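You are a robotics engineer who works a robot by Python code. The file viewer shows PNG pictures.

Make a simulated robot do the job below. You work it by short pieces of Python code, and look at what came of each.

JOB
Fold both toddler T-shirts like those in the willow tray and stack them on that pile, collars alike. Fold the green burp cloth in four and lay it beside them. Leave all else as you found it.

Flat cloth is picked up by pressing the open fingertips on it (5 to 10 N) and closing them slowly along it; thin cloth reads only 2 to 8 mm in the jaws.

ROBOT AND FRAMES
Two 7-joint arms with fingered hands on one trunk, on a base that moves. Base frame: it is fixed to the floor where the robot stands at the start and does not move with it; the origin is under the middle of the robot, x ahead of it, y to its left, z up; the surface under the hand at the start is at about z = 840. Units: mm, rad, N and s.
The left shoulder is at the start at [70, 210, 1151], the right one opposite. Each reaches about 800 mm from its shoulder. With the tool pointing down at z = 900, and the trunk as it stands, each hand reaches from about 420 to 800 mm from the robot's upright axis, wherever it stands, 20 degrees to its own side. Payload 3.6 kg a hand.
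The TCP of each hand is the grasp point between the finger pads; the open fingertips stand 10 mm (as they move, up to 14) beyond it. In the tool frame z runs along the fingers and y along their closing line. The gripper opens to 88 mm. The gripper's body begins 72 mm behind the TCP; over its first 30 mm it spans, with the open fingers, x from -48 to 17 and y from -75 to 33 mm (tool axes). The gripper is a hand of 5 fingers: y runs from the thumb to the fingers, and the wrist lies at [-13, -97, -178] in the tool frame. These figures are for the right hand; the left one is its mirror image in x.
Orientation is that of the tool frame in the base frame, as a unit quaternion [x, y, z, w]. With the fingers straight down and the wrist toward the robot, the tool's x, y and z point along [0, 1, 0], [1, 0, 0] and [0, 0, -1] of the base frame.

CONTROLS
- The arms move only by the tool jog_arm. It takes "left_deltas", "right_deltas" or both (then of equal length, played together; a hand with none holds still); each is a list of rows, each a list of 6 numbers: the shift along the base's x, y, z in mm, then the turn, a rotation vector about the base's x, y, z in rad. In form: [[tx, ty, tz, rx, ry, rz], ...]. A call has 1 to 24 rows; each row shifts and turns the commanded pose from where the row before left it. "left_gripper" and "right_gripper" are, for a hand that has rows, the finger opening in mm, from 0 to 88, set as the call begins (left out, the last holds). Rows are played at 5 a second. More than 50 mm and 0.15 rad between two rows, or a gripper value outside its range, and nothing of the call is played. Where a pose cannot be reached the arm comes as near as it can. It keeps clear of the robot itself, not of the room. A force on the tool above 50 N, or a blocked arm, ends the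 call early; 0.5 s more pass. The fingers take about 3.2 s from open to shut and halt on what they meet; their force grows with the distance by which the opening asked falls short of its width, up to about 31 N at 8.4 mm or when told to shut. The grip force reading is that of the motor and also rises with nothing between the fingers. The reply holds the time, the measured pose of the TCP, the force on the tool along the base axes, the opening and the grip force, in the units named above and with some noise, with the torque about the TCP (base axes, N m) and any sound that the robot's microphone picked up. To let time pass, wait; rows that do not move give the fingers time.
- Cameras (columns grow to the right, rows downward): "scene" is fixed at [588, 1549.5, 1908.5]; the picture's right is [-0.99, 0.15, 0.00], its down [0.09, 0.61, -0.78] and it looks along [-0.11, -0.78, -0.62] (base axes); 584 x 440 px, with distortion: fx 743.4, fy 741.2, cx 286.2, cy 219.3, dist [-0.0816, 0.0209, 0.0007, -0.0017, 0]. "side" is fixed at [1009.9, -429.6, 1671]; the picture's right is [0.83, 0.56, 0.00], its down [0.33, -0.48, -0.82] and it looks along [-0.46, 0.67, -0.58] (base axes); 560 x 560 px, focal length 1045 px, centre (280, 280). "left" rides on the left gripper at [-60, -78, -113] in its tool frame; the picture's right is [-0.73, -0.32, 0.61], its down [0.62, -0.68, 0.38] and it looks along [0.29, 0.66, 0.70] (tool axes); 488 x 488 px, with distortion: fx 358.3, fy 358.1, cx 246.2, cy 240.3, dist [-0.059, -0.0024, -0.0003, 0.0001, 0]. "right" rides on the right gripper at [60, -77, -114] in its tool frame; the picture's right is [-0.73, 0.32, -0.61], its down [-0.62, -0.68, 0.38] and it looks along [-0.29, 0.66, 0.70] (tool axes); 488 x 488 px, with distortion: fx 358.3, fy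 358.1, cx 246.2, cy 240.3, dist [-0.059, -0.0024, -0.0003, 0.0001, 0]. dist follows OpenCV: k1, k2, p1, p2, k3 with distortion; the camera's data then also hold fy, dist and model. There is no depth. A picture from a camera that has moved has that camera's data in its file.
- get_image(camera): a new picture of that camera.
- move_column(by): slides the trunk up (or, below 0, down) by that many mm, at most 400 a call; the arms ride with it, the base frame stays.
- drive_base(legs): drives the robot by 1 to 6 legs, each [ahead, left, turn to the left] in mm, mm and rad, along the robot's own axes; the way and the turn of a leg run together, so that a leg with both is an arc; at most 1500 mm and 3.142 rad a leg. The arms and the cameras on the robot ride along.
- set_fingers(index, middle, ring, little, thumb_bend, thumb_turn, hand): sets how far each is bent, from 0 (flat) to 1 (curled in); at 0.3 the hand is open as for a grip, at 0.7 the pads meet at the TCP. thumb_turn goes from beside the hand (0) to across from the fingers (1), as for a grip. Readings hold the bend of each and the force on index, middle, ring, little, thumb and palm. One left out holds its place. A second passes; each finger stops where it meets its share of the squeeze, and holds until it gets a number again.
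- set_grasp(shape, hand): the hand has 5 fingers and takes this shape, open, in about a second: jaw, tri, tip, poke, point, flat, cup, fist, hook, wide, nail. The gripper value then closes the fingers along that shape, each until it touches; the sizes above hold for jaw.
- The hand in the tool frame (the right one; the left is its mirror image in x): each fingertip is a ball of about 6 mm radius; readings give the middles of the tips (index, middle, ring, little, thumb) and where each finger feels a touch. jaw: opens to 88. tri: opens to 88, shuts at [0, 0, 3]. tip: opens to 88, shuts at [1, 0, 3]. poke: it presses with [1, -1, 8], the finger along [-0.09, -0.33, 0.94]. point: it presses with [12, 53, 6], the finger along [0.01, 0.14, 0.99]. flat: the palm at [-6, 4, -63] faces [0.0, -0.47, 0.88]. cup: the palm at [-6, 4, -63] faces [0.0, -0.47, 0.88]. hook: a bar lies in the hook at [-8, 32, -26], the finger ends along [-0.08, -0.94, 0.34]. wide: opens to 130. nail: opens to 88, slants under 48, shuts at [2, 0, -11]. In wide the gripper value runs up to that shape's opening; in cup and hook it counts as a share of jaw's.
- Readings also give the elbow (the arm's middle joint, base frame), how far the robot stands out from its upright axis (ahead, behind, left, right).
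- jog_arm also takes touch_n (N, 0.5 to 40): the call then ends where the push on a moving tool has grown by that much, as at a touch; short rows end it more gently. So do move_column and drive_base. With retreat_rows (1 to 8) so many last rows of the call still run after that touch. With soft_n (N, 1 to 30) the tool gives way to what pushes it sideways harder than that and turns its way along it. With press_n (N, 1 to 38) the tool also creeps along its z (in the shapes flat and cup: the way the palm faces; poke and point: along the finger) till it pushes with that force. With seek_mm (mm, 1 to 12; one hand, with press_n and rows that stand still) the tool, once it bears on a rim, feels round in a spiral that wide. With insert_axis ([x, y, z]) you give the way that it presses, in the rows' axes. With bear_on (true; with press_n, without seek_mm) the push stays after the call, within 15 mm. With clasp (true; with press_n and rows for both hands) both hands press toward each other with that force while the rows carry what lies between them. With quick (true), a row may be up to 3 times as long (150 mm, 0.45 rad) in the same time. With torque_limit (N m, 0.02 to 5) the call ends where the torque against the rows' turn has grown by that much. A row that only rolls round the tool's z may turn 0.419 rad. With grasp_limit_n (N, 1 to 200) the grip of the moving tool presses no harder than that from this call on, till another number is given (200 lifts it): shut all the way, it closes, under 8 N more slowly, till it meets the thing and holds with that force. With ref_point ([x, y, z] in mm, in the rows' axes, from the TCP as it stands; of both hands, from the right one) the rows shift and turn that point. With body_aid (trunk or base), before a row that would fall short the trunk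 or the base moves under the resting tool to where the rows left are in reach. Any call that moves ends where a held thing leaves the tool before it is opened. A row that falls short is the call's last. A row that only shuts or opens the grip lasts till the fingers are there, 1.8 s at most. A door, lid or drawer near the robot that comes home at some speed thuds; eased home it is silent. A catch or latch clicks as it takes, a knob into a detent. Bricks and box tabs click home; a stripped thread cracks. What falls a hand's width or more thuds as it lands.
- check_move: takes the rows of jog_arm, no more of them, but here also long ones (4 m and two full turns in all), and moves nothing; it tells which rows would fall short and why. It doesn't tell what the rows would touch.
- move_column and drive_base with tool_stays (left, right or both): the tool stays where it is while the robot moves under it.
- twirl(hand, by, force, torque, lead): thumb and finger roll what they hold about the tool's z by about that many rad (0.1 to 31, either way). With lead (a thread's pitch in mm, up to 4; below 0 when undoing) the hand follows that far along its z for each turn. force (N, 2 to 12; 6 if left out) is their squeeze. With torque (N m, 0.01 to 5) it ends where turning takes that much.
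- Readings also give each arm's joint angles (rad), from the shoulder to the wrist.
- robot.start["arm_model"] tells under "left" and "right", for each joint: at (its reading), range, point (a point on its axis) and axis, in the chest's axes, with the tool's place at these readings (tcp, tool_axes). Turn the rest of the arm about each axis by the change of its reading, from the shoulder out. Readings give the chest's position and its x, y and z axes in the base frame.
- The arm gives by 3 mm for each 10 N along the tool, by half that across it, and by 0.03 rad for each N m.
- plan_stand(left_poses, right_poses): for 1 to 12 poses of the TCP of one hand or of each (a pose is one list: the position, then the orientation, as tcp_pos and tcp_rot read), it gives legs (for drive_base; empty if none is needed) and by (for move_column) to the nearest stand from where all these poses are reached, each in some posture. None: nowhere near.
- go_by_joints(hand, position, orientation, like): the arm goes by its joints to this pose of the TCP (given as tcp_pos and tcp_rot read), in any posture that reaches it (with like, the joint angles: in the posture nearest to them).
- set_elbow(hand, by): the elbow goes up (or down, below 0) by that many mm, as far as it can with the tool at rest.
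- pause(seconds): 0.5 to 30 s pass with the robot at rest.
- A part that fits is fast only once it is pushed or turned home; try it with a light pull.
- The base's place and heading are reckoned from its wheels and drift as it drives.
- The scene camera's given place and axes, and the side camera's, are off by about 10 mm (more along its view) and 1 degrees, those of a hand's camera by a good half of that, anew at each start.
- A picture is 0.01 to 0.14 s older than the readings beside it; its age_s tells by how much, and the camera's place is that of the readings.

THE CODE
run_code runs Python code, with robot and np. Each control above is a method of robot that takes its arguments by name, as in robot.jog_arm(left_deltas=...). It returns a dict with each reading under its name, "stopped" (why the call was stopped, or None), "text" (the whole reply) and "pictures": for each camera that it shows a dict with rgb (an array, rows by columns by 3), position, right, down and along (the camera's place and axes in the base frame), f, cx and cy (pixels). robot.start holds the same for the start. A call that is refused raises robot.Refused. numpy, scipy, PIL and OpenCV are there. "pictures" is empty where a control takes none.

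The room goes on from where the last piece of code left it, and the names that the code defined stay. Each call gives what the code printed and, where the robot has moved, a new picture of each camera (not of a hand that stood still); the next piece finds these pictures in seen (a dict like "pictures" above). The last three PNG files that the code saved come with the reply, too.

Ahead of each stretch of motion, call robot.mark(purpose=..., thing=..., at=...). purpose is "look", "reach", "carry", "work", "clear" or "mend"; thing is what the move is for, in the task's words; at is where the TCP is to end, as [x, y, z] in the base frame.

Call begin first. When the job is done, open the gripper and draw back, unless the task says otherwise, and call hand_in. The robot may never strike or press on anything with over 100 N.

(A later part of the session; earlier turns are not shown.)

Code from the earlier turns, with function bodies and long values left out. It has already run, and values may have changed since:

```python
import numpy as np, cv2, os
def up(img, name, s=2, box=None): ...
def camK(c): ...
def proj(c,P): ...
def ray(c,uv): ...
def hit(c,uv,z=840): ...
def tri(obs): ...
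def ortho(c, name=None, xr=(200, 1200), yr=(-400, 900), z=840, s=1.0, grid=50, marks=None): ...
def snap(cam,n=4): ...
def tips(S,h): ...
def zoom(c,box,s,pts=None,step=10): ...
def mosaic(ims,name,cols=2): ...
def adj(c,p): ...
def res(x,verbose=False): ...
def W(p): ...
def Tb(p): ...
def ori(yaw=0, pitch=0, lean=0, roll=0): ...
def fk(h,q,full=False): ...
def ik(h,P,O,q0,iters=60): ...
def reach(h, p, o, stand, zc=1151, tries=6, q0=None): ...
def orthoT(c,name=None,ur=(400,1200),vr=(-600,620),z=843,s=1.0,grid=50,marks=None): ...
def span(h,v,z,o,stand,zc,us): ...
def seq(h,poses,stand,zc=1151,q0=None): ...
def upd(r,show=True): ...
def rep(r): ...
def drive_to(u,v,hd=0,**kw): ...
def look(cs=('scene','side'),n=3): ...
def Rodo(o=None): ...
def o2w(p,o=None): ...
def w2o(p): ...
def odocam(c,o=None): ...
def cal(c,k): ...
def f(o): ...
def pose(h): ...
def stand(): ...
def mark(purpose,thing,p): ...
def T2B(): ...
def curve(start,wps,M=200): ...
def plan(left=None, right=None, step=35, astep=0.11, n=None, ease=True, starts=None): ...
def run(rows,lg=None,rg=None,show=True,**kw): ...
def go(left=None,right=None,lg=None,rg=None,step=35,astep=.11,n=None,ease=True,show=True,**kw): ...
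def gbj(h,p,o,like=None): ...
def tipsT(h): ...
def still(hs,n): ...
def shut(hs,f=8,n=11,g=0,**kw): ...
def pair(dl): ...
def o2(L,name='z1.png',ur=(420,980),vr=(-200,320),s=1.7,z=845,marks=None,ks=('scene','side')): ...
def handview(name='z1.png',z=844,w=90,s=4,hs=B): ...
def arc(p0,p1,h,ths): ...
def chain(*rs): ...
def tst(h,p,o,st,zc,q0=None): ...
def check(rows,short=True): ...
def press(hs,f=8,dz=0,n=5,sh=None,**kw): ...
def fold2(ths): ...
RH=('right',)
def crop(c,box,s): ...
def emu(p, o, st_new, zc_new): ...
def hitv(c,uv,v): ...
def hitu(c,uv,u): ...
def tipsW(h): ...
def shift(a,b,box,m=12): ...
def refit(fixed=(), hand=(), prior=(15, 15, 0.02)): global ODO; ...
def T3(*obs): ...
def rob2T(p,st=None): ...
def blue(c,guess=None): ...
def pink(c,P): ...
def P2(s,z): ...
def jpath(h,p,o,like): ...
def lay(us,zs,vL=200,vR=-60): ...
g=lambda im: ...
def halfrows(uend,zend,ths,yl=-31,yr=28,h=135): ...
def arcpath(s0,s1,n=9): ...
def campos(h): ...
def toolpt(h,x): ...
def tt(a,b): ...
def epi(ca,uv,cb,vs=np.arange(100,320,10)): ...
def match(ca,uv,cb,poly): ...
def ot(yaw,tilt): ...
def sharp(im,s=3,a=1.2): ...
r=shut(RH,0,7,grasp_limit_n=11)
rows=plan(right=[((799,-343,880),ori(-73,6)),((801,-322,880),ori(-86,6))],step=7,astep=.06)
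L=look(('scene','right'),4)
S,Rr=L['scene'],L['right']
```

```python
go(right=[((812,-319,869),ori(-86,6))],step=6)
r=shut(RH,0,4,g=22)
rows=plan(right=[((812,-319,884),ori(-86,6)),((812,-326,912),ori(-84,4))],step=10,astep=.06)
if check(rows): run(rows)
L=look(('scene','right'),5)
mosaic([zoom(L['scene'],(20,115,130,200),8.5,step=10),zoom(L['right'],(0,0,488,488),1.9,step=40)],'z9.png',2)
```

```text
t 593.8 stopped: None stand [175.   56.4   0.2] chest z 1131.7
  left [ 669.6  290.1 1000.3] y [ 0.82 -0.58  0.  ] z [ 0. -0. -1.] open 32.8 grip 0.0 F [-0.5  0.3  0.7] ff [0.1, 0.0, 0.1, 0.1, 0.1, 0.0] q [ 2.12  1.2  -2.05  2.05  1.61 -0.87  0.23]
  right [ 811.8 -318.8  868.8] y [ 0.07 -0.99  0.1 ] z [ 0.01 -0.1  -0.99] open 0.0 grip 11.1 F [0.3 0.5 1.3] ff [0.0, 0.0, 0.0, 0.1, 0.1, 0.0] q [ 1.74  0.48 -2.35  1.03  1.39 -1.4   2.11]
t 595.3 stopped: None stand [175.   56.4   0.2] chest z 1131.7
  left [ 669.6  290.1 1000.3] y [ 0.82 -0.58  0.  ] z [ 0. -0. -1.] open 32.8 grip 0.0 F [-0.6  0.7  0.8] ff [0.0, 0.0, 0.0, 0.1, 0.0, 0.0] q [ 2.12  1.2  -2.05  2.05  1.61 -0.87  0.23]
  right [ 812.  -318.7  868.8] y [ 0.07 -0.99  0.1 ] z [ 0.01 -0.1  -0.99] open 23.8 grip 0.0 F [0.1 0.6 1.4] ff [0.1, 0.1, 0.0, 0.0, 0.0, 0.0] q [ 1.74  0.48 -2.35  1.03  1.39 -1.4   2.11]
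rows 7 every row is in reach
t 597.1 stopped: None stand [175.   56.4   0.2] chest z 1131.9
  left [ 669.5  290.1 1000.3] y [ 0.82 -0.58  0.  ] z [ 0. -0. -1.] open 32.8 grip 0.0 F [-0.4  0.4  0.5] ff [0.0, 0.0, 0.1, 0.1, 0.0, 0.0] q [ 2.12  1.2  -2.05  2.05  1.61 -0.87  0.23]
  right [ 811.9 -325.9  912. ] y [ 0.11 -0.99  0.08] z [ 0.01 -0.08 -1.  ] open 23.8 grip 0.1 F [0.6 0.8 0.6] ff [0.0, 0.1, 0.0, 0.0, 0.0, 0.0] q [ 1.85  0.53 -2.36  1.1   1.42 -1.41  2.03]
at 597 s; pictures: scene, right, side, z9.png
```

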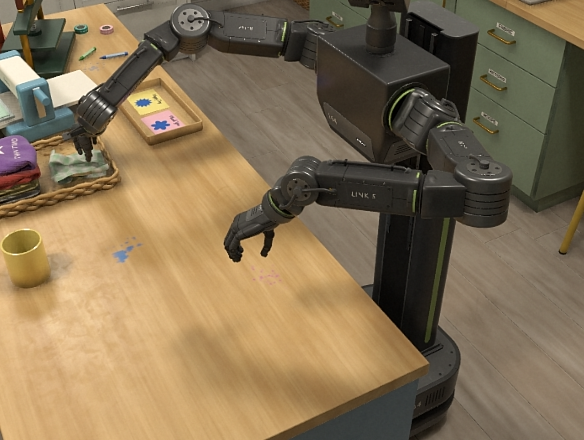

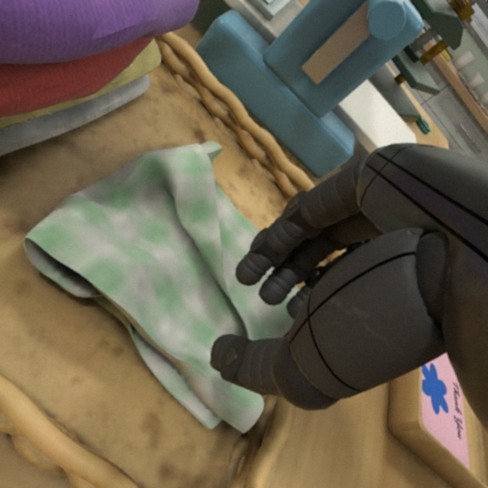

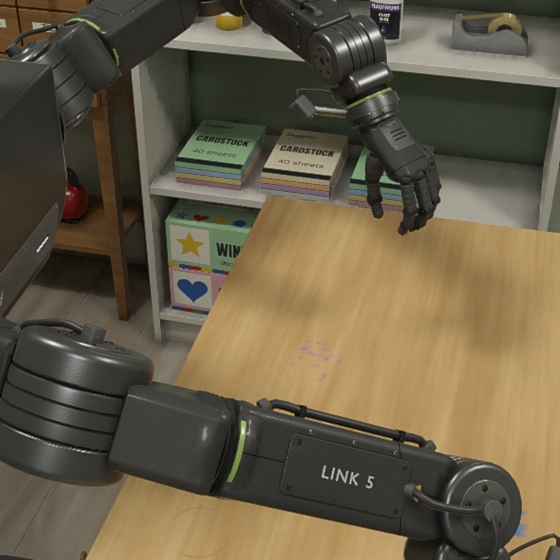

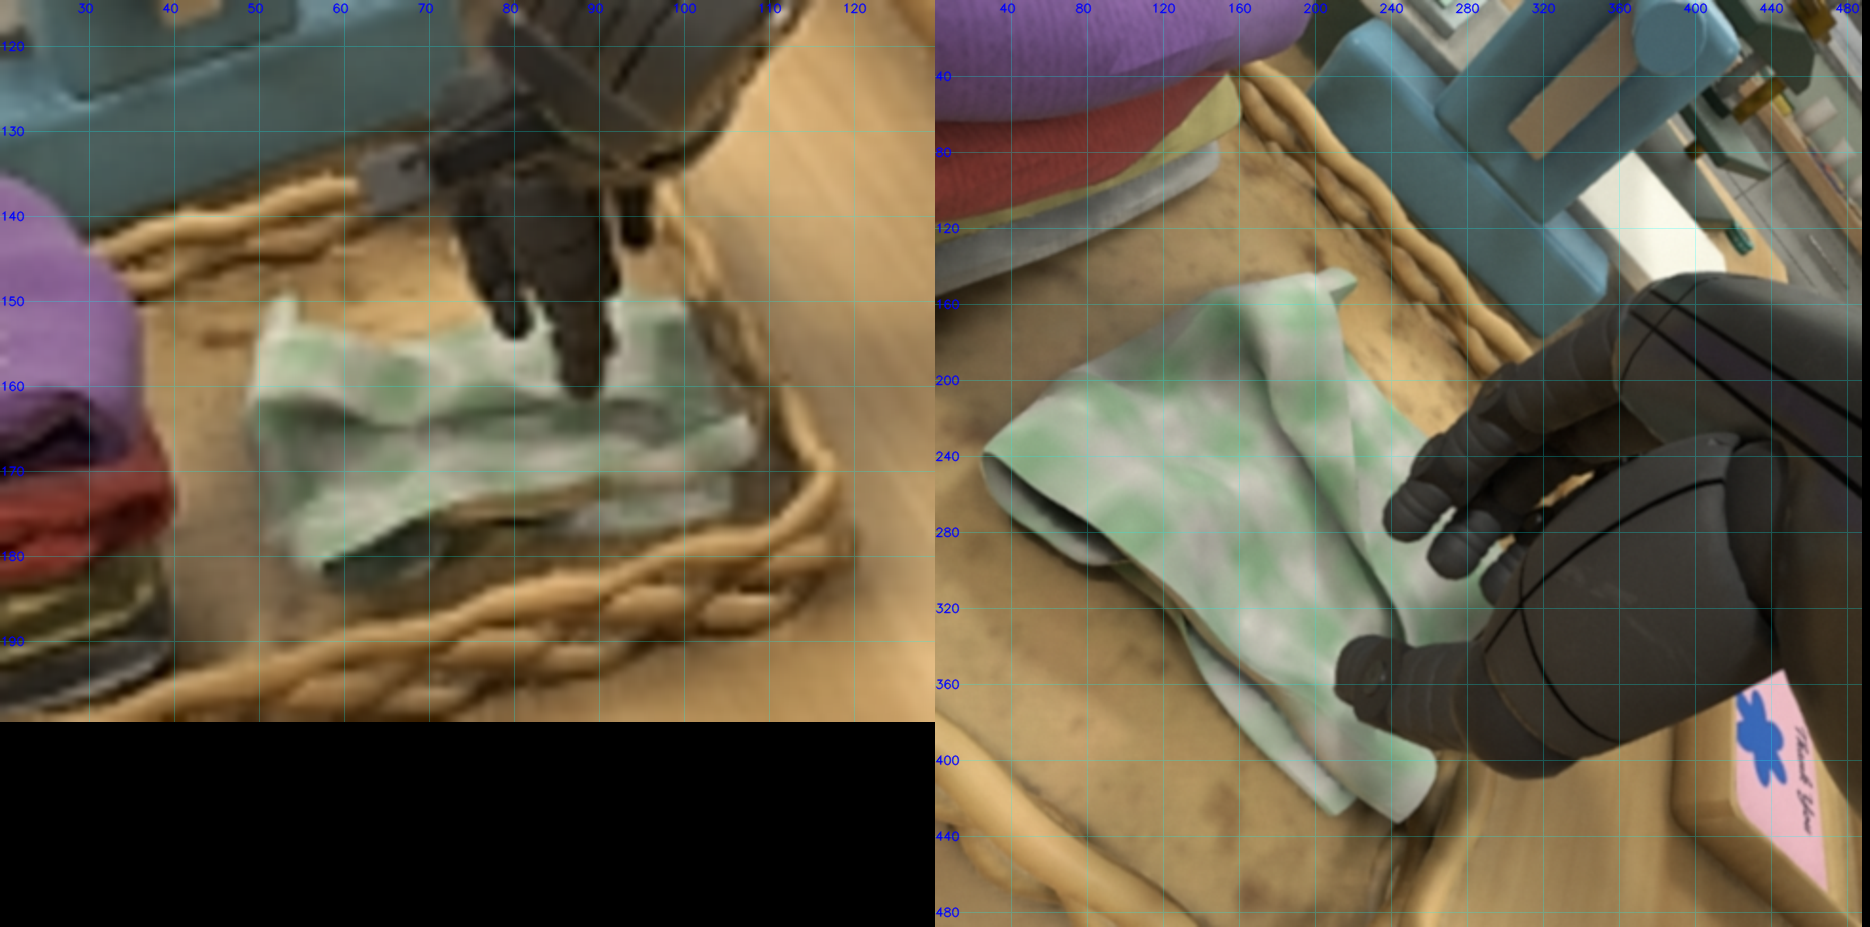

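```python
L=look(('scene','right'),8); S,Rr=L['scene'],L['right']; LC=L
poly=[(52,161),(58,161),(64,164),(70,163),(76,162),(84,161.5),(92,161.5),(98,162),(103,164)]
for uv in [(178,200),(190,235),(210,262),(228,285),(243,315),(250,338)]: print(uv,match(Rr,uv,S,poly))
print('ridge right',T3((S,(53,150)),(Rr,(214,143))))
print('ridge left',T3((S,(57,181.5)),(Rr,(27,238))))
print('top crease corner',T3((S,(107.5,166)),(Rr,(250,425))))
mosaic([sharp(zoom(Rr,(140,130,320,440),3.2,step=40),5),sharp(zoom(S,(42,140,116,190),13,step=10),13)],'z8.png',2)
```

```text
(178, 200) (0.3, array([ 862., -390.,  867.]), array([ 61., 162.]))
(190, 235) (0.3, array([ 844., -378.,  865.]), array([ 69., 163.]))
(210, 262) (0.3, array([ 826., -374.,  865.]), array([ 77., 162.]))
(228, 285) (0.3, array([ 805., -378.,  857.]), array([ 85., 162.]))
(243, 315) (0.1, array([ 787., -369.,  856.]), array([ 93., 162.]))
(250, 338) (0.2, array([ 778., -359.,  858.]), array([ 97., 162.]))
ridge right ([871.0, -413.0, 895.0], [1.5, 1.5])
ridge left ([894.0, -311.0, 869.0], [0.8, 0.8])
top crease corner ([765.0, -311.0, 870.0], [0.5, 0.5])
at 597 s; pictures: z8.png
```

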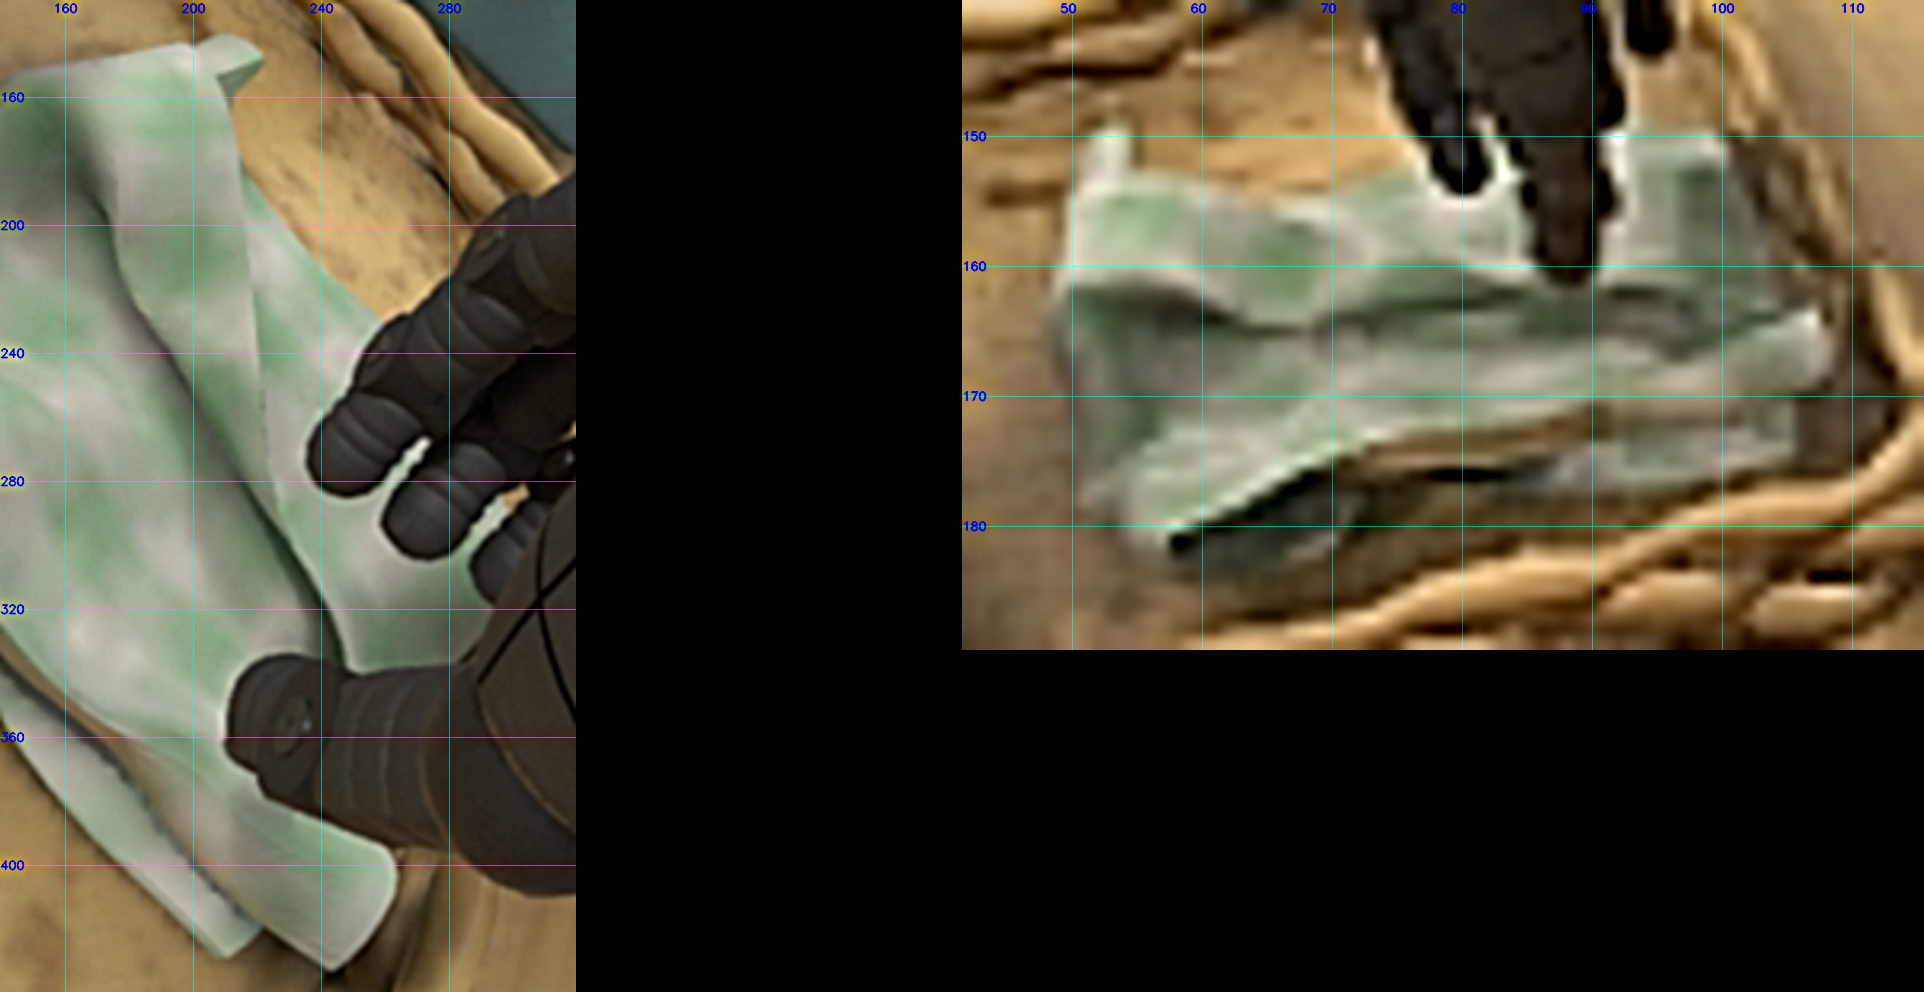

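View /workdir/runs/start0/z8.png

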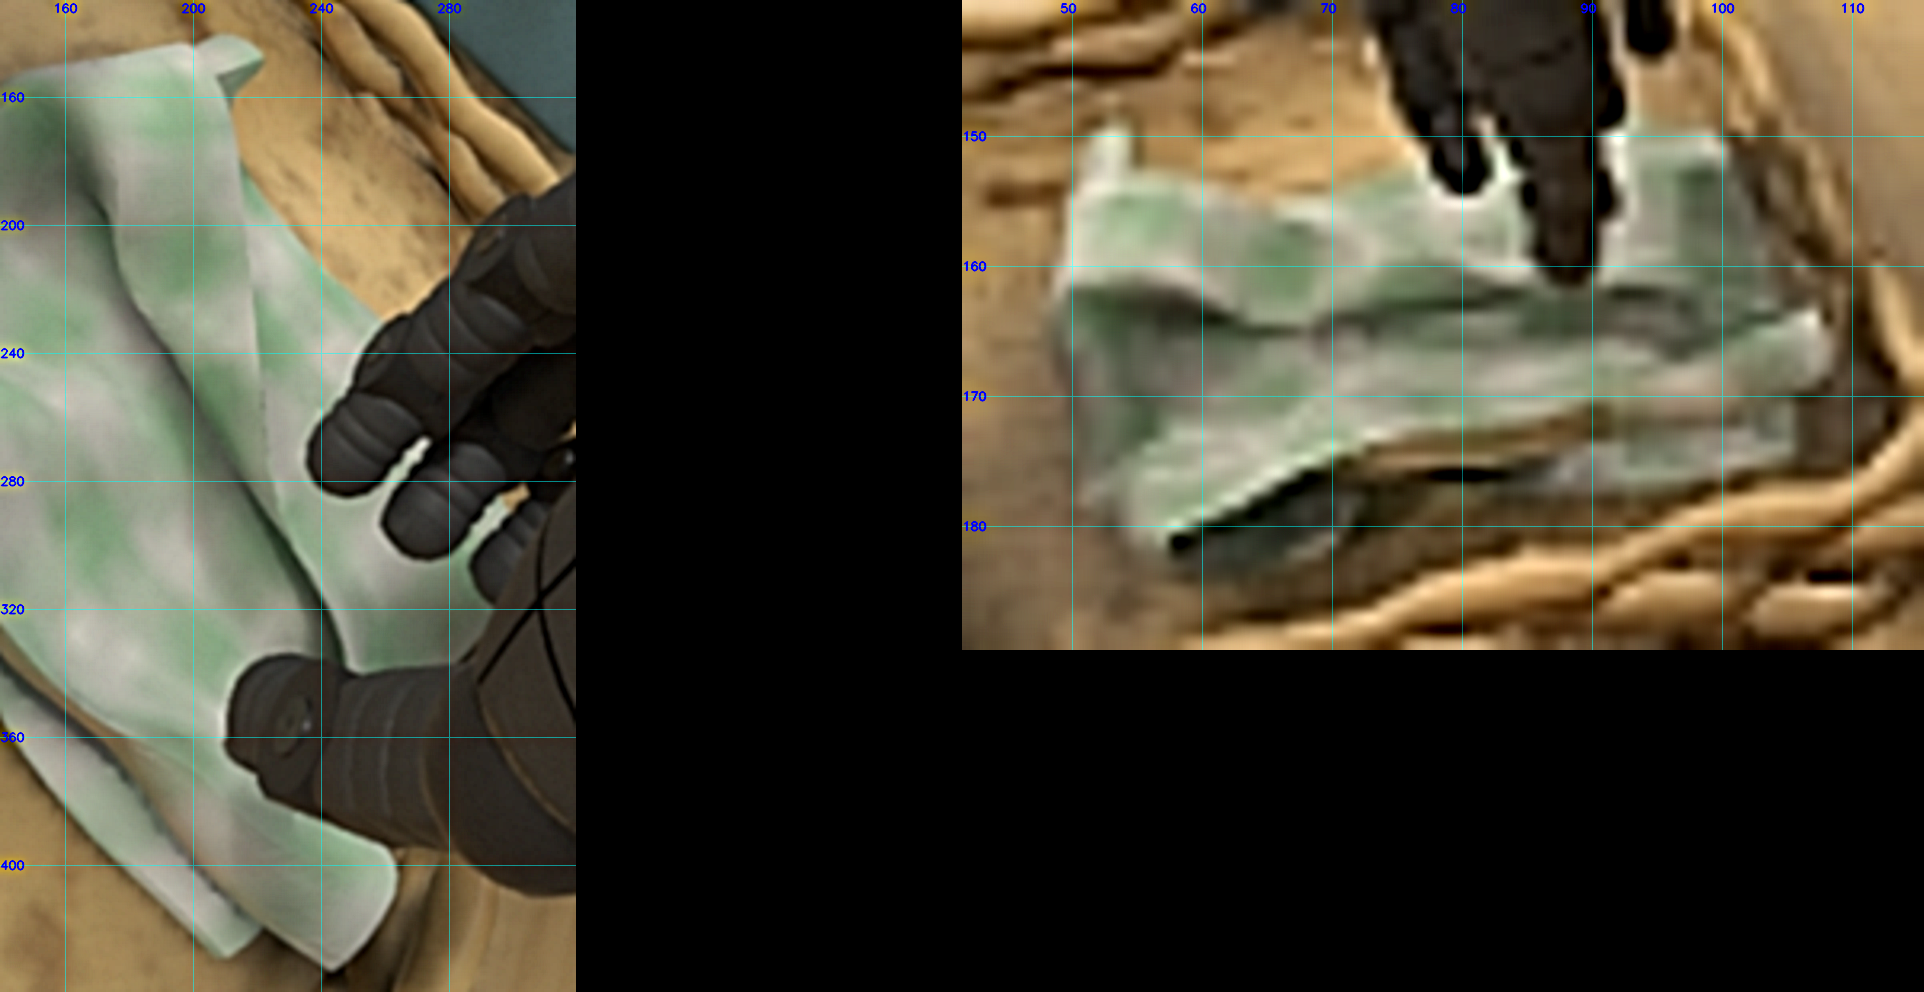

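```python
def tcp_for(tip,o,loc): return np.array(tip,float)-o.apply(loc)
oS=ori(-80,22); thl=(0,-36,2)
mark('mend','green burp cloth',tcp_for((797,-440,872),oS,thl).round().tolist())
rows=plan(right=[(tcp_for((798,-335,892),ori(-82,14),thl),ori(-82,14)),(tcp_for((796,-346,872),oS,thl),oS)],step=12,astep=.07)
r2=plan(right=[(tcp_for((796,-380,863),oS,thl),oS),(tcp_for((796,-440,872),oS,thl),oS)],step=12,starts={'right':(tcp_for((796,-346,872),oS,thl),oS)})
if check(chain(rows,r2)):
    run(rows,rg=60)
    print(tipsT('right').round(1))
    L=look(('scene','right'),6); LD=L
    mosaic([zoom(L['scene'],(20,115,130,200),8.5,step=10),zoom(L['right'],(0,0,488,488),1.9,step=40)],'z9.png',2)
```

```text
rows 20 every row is in reach
t 599.4 stopped: None stand [175.   56.4   0.2] chest z 1131.9
  left [ 669.7  290.  1000.3] y [ 0.82 -0.58  0.  ] z [ 0. -0. -1.] open 32.8 grip 0.0 F [-0.6  0.7  0.5] ff [0.0, 0.1, 0.1, 0.1, 0.1, 0.0] q [ 2.12  1.2  -2.05  2.05  1.61 -0.87  0.23]
  right [ 801.6 -378.2  886.9] y [ 0.16 -0.92  0.37] z [ 0.06 -0.36 -0.93] open 58.5 grip 0.0 F [0.7 0.2 1.3] ff [0.0, 0.0, 0.0, 0.1, 0.0, 0.0] q [ 1.81  0.54 -2.49  1.19  1.14 -1.4   2.19]
[[ 812.6 -411.9  897.1]
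 [ 799.1 -413.8  897.1]
 [ 784.7 -416.3  900.7]
 [ 772.3 -413.4  909.9]
 [ 796.1 -345.6  871.9]]
at 599 s; pictures: scene, right, side, z9.png
```

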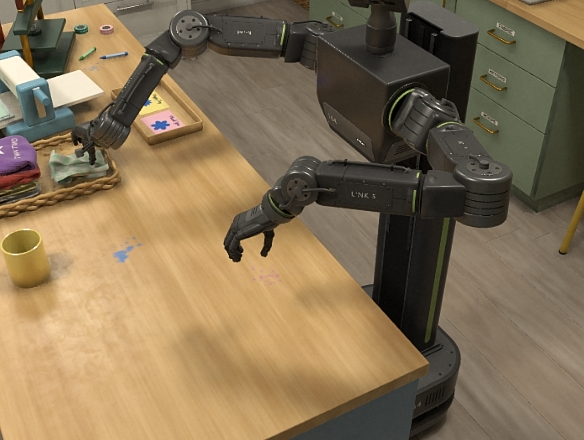

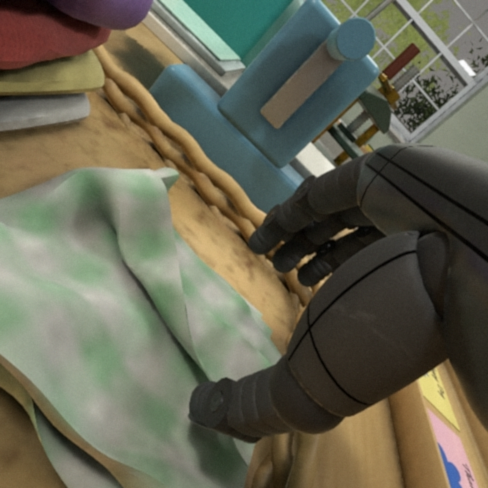

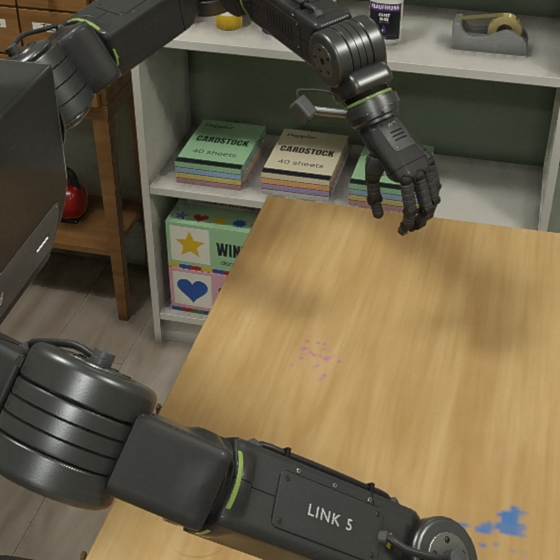

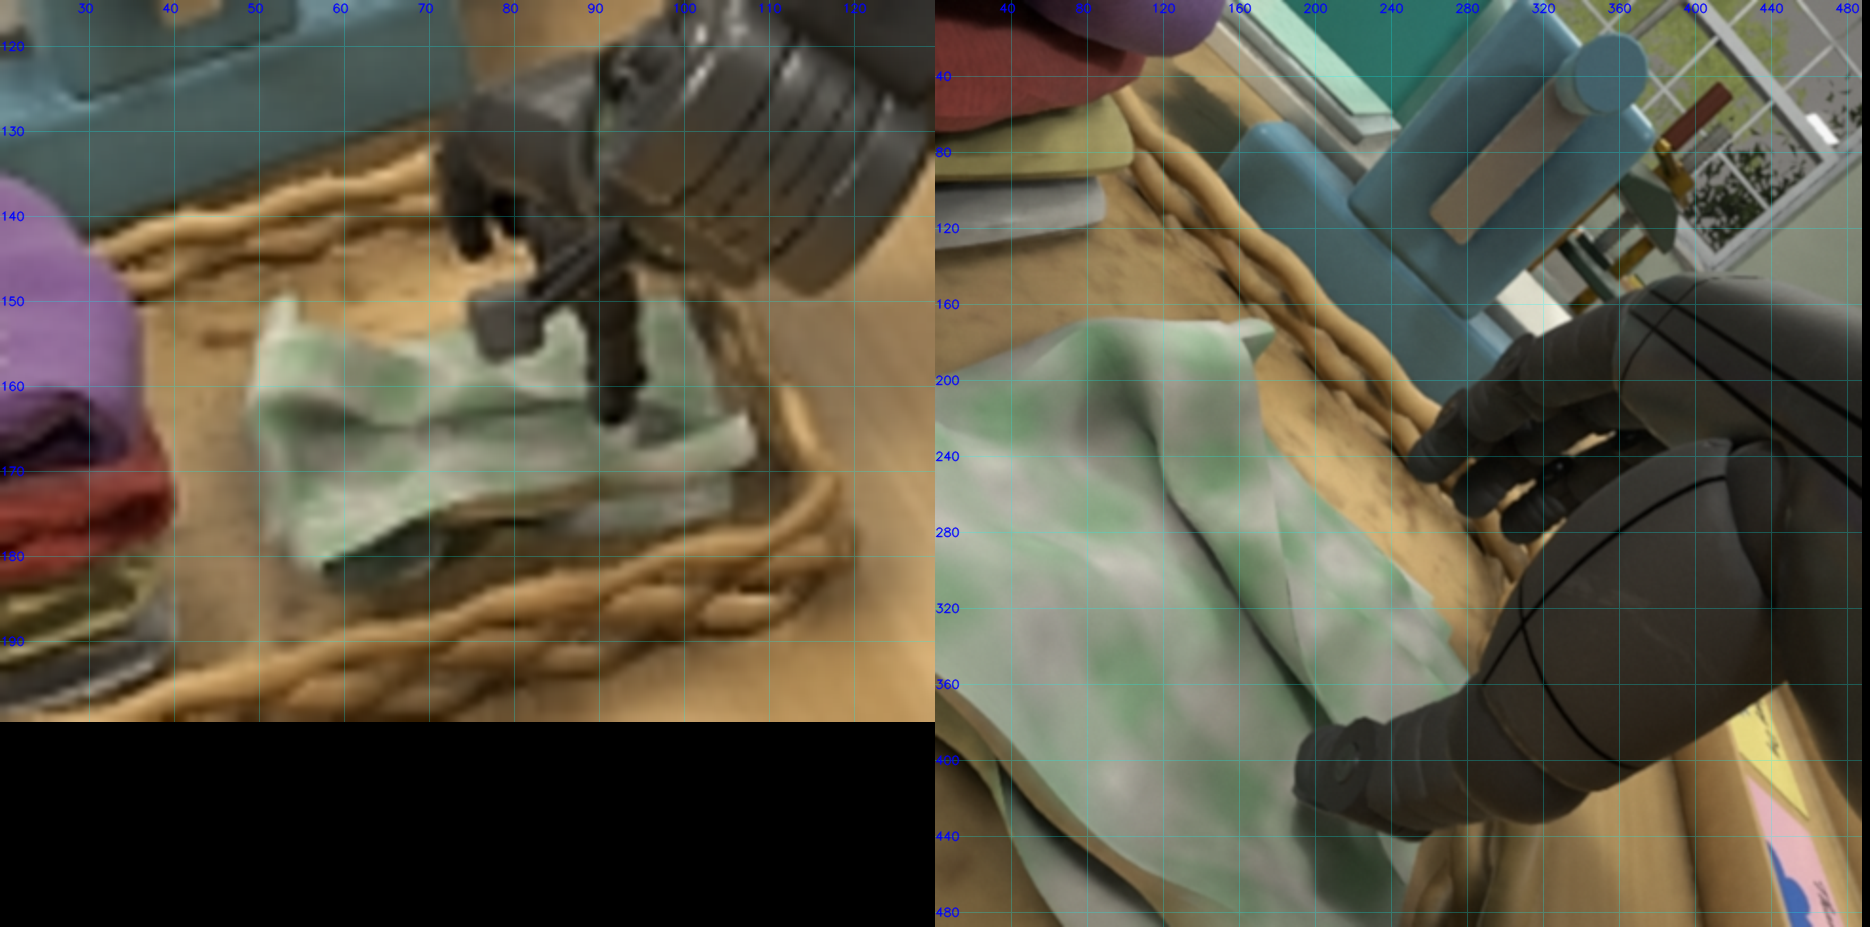

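```python
Rc,Rd=LC['right'],LD['right']
polyC=[(212,160),(217,200),(220,235),(223,268),(230,290),(243,318),(249,338)]
for uv in [(176,240),(182,290),(189,335),(200,362),(212,380)]: print('edge',uv,match(Rd,uv,Rc,polyC))
polyP=[(174,195),(179,218),(195,243),(210,268),(225,292),(240,318)]
for uv in [(122,258),(145,292),(170,330),(190,358)]: print('shadow',uv,match(Rd,uv,Rc,polyP))
# dense heights by patch matching between the two views
def hmap(ca,cb,pts,zs=np.arange(844,890,1.0),w=9):
    out=[]
    gu,gv=np.meshgrid(np.arange(-w,w+1,1.0),np.arange(-w,w+1,1.0))
    def feat(c):
        im=c['rgb'].astype(np.float32); return cv2.GaussianBlur((im[...,1]-im[...,0])/(im[...,1]+im[...,0]+1),(0,0),1.2)
    fa,fb=feat(ca),feat(cb)
    for (u,v) in pts:
        sc=[]
        for z in zs:
            P=W(np.c_[u+gu.ravel(),v+gv.ravel(),np.full(gu.size,z)])
            a=proj(ca,P).astype(np.float32);b=proj(cb,P).astype(np.float32)
            A=cv2.remap(fa,a[:,0:1],a[:,1:2],cv2.INTER_LINEAR).ravel();Bq=cv2.remap(fb,b[:,0:1],b[:,1:2],cv2.INTER_LINEAR).ravel()
            sc.append(np.corrcoef(A,Bq)[0,1])
        k=int(np.nanargmax(sc)); out.append((u,v,zs[k],round(sc[k],2)))
    return out
for o in hmap(Rc,Rd,[(u,v) for u in (835,815,800) for v in (-335,-345,-355,-385,-400)]): print(o)
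```

```text
edge (176, 240) (0.0, array([ 843., -409.,  869.]), array([218., 206.]))
edge (182, 290) (0.2, array([ 824., -398.,  858.]), array([221., 244.]))
edge (189, 335) (0.1, array([ 806., -391.,  846.]), array([226., 276.]))
edge (200, 362) (0.3, array([ 794., -386.,  844.]), array([232., 295.]))
edge (212, 380) (0.1, array([ 789., -373.,  853.]), array([239., 310.]))
shadow (122, 258) (0.1, array([ 857., -421.,  828.]), array([178., 212.]))
shadow (145, 292) (0.1, array([ 835., -397.,  842.]), array([195., 243.]))
shadow (170, 330) (0.2, array([ 815., -388.,  844.]), array([213., 272.]))
shadow (190, 358) (0.4, array([ 800., -384.,  843.]), array([225., 292.]))
(835, -335, np.float64(858.0), np.float64(0.95))
(835, -345, np.float64(848.0), np.float64(0.96))
(835, -355, np.float64(853.0), np.float64(0.97))
(835, -385, np.float64(845.0), np.float64(0.99))
(835, -400, np.float64(844.0), np.float64(0.86))
(815, -335, np.float64(854.0), np.float64(0.97))
(815, -345, np.float64(844.0), np.float64(0.97))
(815, -355, np.float64(845.0), np.float64(0.97))
(815, -385, np.float64(853.0), np.float64(0.98))
(815, -400, np.float64(854.0), np.float64(0.97))
(800, -335, np.float64(844.0), np.float64(0.93))
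(800, -345, np.float64(844.0), np.float64(0.97))
(800, -355, np.float64(844.0), np.float64(0.98))
(800, -385, np.float64(849.0), np.float64(0.96))
(800, -400, np.float64(844.0), np.float64(0.34))
at 599 s; pictures: none, as the robot has not moved
```

```python
rows=plan(right=[(tcp_for((803,-350,860),oS,thl),oS),(tcp_for((804,-351,849),oS,thl),oS)],step=3,ease=False)
r=run(rows,touch_n=3)
print(tipsT('right').round(1))
L=look(('scene','right'),6)
mosaic([zoom(L['scene'],(20,115,130,200),8.5,step=10),zoom(L['right'],(0,0,488,488),1.9,step=40)],'z9.png',2)
```

```text
t 601.7 stopped: stopped in row 9 (right hand): the force on the tool changed by as much as was asked; the commanded pose now lies on the row's line, as far along as the tool got stand [175.   56.4   0.2] chest z 1131.7
  left [ 669.5  290.2 1000.2] y [ 0.82 -0.58  0.  ] z [ 0. -0. -1.] open 32.8 grip 0.0 F [-0.7 -0.4  0.3] ff [0.0, 0.0, 0.0, 0.0, 0.1, 0.0] q [ 2.12  1.2  -2.05  2.05  1.61 -0.87  0.23]
  right [ 809.2 -382.2  873.2] y [ 0.16 -0.91  0.38] z [ 0.07 -0.37 -0.92] open 58.1 grip 0.0 F [ 0.7 -0.8  3.2] ff [0.0, 0.1, 0.0, 0.0, 0.1, 0.0] q [ 1.76  0.5  -2.51  1.11  1.15 -1.37  2.2 ]
[[ 820.  -415.7  884. ]
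 [ 806.5 -417.6  884. ]
 [ 792.1 -420.   887.4]
 [ 779.6 -417.   896.4]
 [ 803.6 -349.9  857.7]]
at 602 s; pictures: scene, right, side, z9.png
```

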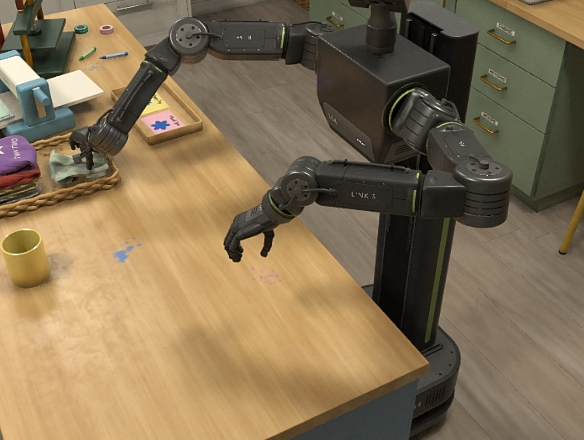

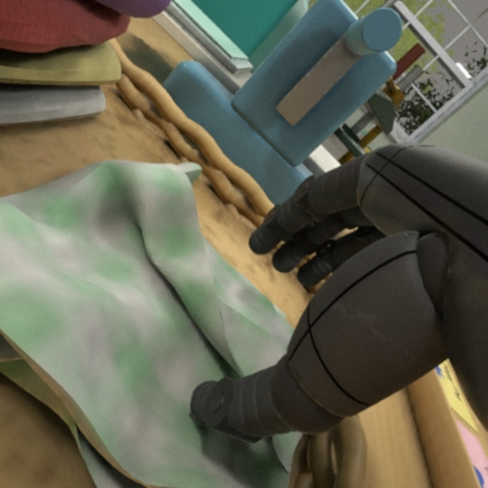

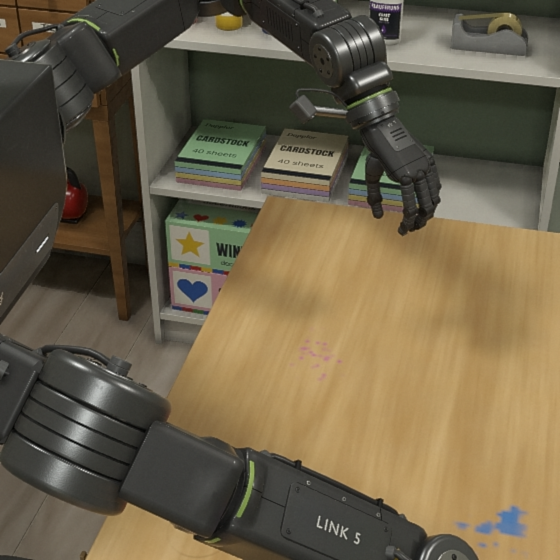

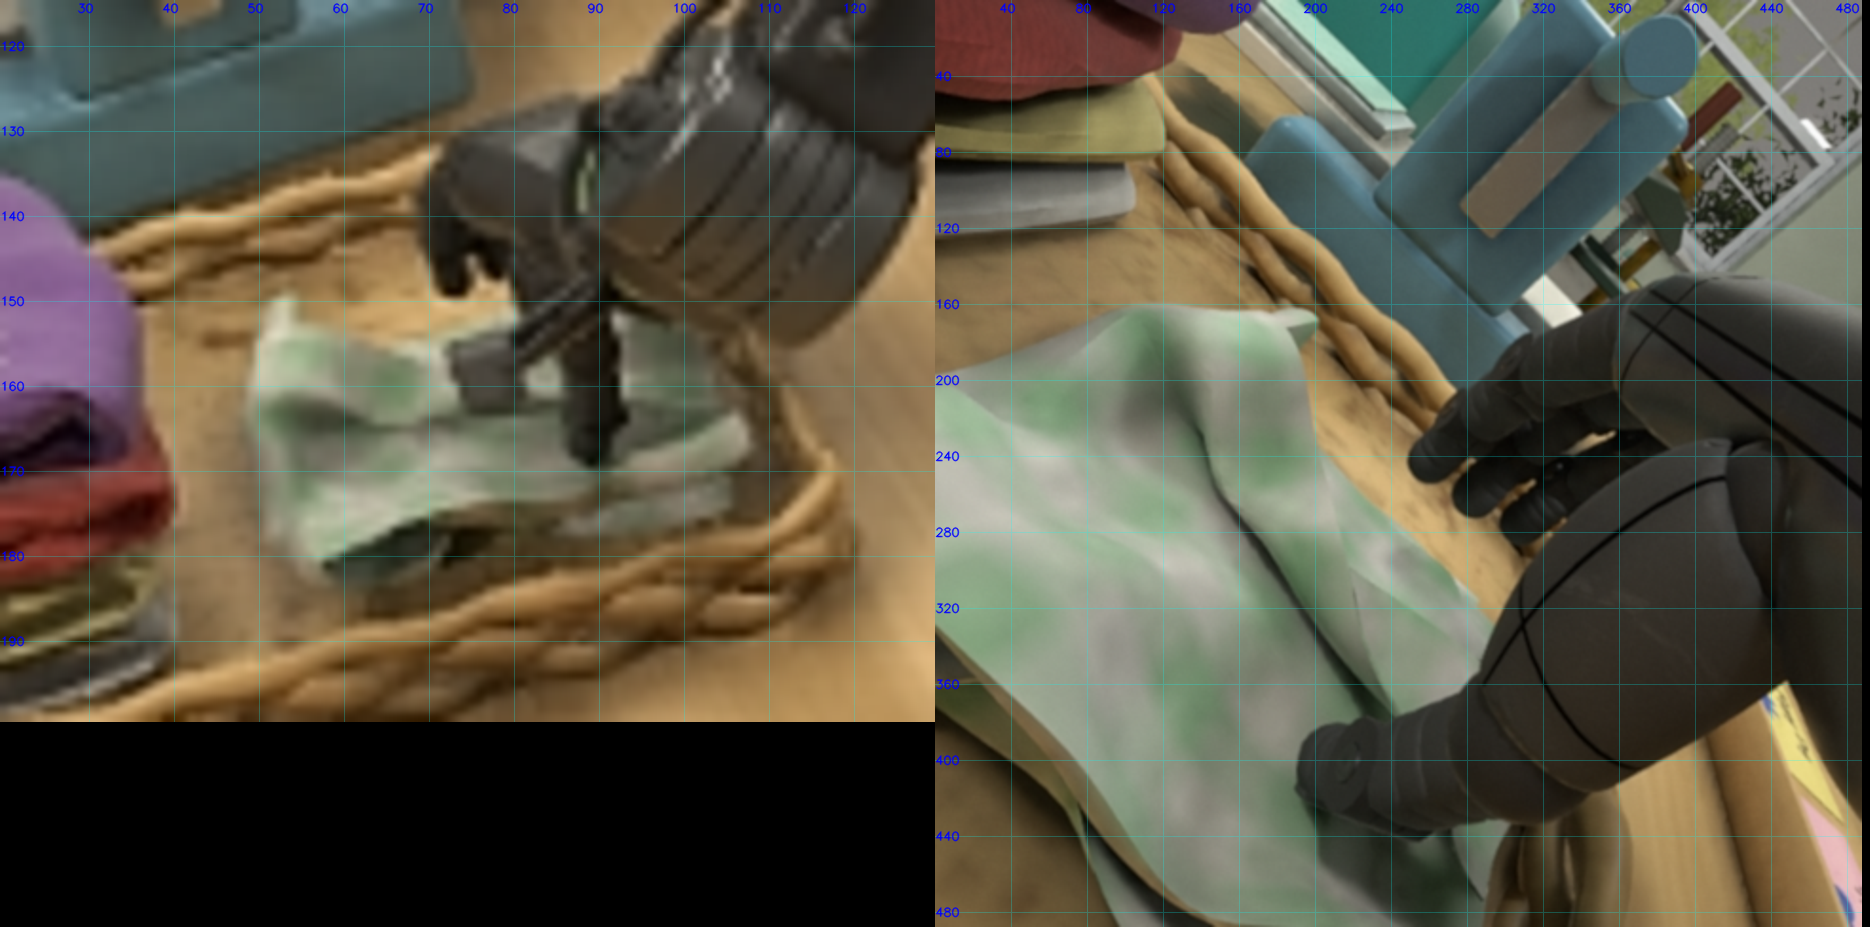

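```python
rows=plan(right=[(tcp_for((804,-352,861),oS,thl),oS),(tcp_for((803,-370,860.5),oS,thl),oS),(tcp_for((802,-388,861.5),oS,thl),oS)],step=6,ease=False)
r=run(rows)
print(tipsT('right').round(1))
L=look(('scene','right'),6)
mosaic([zoom(L['scene'],(20,115,130,200),8.5,step=10),zoom(L['right'],(0,0,488,488),1.9,step=40)],'z9.png',2)
```

```text
t 603.6 stopped: None stand [175.   56.4   0.2] chest z 1132.1
  left [ 669.5  289.9 1000.3] y [ 0.82 -0.58  0.  ] z [ 0. -0. -1.] open 32.8 grip 0.1 F [-0.8 -0.3  0.2] ff [0.0, 0.0, 0.0, 0.0, 0.0, 0.1] q [ 2.12  1.2  -2.05  2.05  1.61 -0.87  0.23]
  right [ 807.9 -420.5  876.5] y [ 0.17 -0.91  0.37] z [ 0.06 -0.37 -0.93] open 57.7 grip 0.1 F [0.8 0.4 0.9] ff [0.0, 0.0, 0.1, 0.1, 0.0, 0.1] q [ 1.74  0.59 -2.46  1.08  1.08 -1.34  2.12]
[[ 819.2 -453.9  887. ]
 [ 805.7 -455.9  887.1]
 [ 791.4 -458.5  890.7]
 [ 778.9 -455.6  899.9]
 [ 801.8 -388.2  861.2]]
at 604 s; pictures: scene, right, side, z9.png
```

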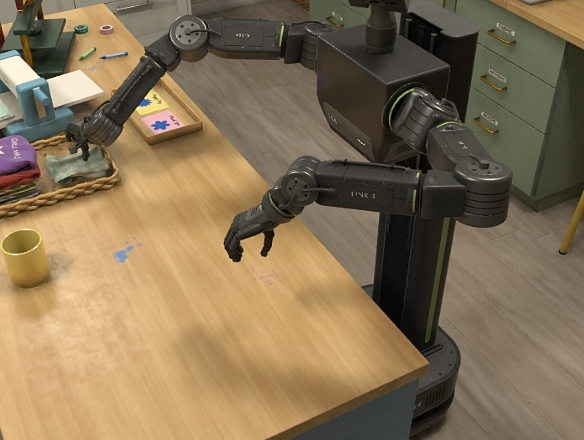

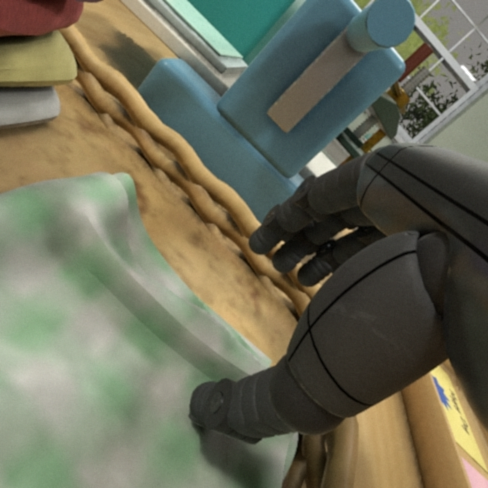

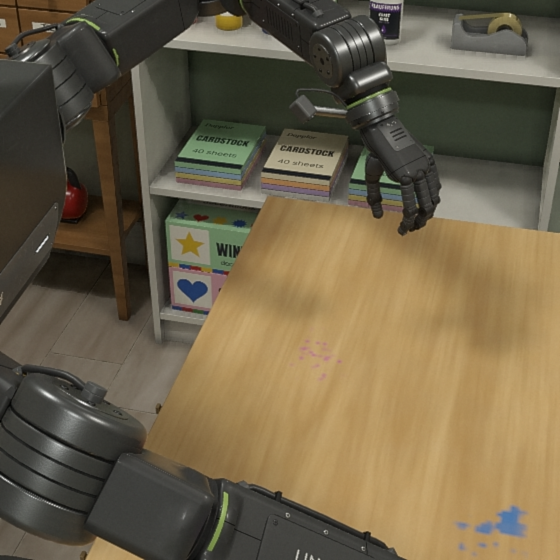

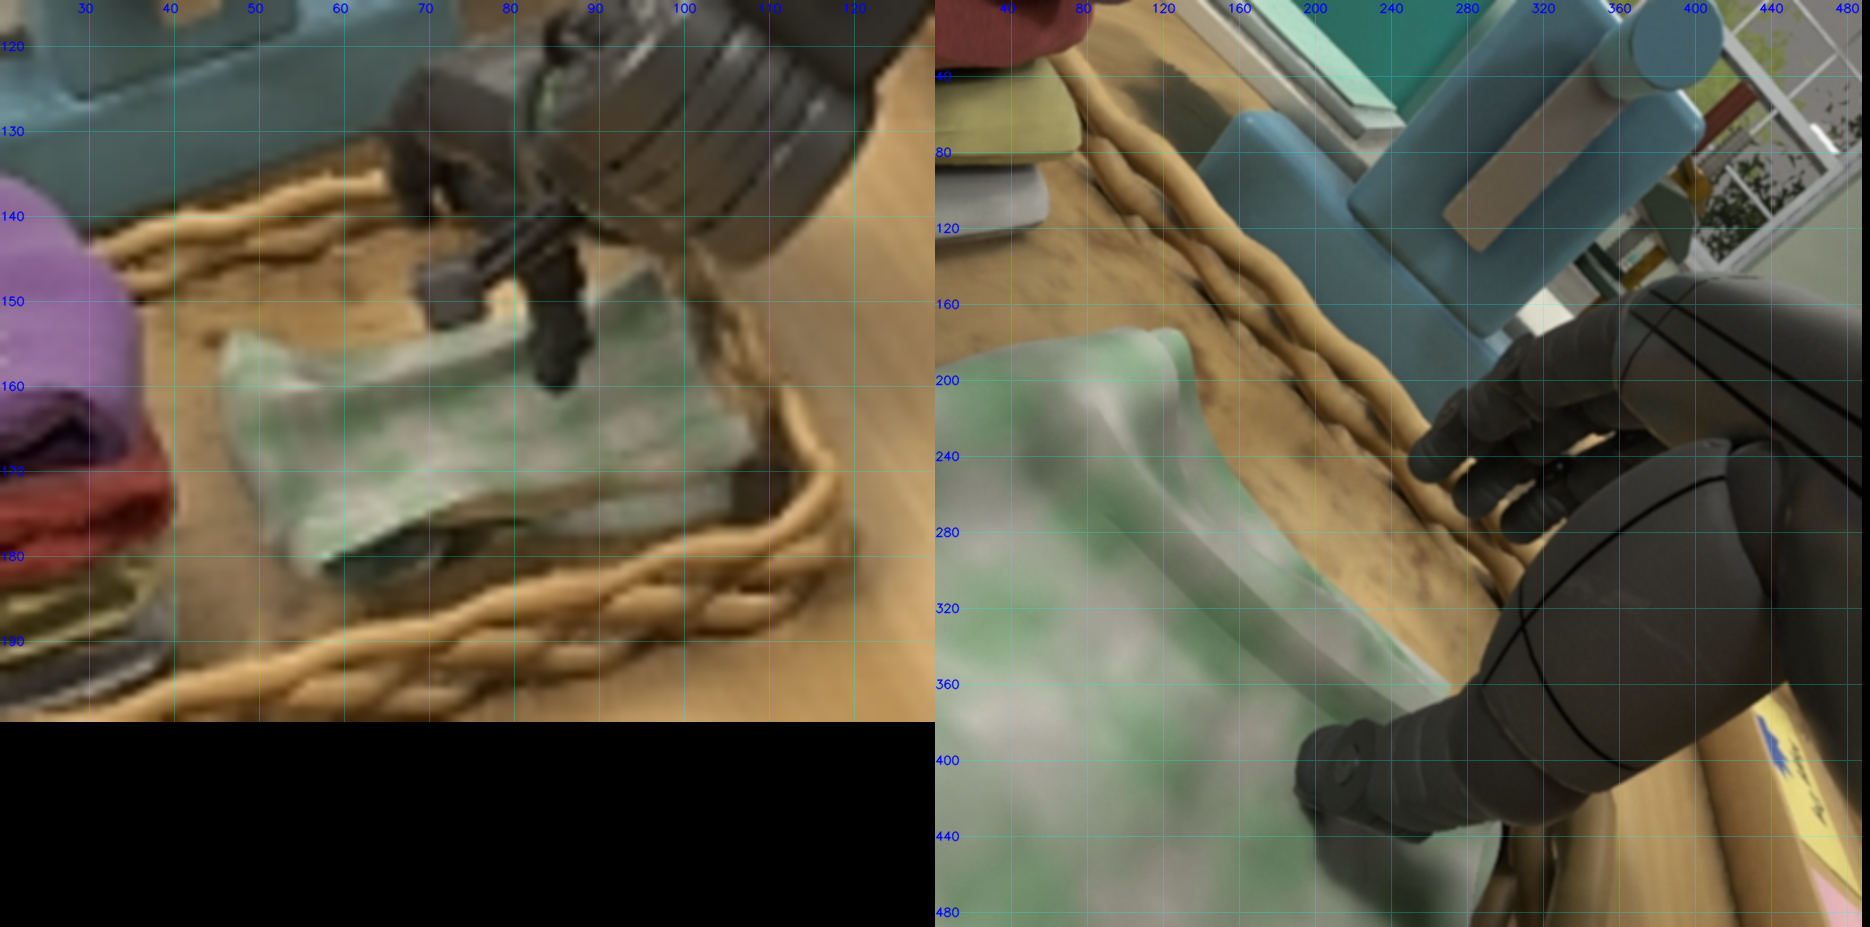

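```python
mark('clear','green burp cloth',(715,-420,1020))
rows=plan(right=[((806,-418,915),ori(-76,18)),((770,-415,975),ori(-40,4)),((715,-420,1020),ori(0,-10))],step=26,astep=.12)
if check(rows): run(rows,rg=88)
L=look(('scene','right'),6); LE=L
mosaic([zoom(L['scene'],(0,115,130,215),7.2,step=10),zoom(L['right'],(0,0,488,488),1.9,step=40),orthoT(L['right'],None,(730,950),(-510,-260),855,3.6,20)],'z9.png',2)
```

```text
rows 16 every row is in reach
t 607.4 stopped: None stand [175.   56.4   0.2] chest z 1132.0
  left [ 669.5  289.3 1000.5] y [ 0.82 -0.58  0.  ] z [ 0. -0. -1.] open 32.8 grip 0.0 F [-0.6 -0.3  0.3] ff [0.0, 0.0, 0.1, 0.1, 0.0, 0.1] q [ 2.11  1.2  -2.05  2.05  1.61 -0.87  0.23]
  right [ 715.1 -421.  1020.2] y [ 0.98 -0.01 -0.18] z [-0.18  0.01 -0.98] open 87.8 grip 0.1 F [0.9 0.1 1.3] ff [0.1, 0.0, 0.1, 0.1, 0.0, 0.1] q [ 2.07  1.27 -1.97  1.4   1.65 -1.21  0.13]
at 607 s; pictures: scene, right, side, z9.png
```

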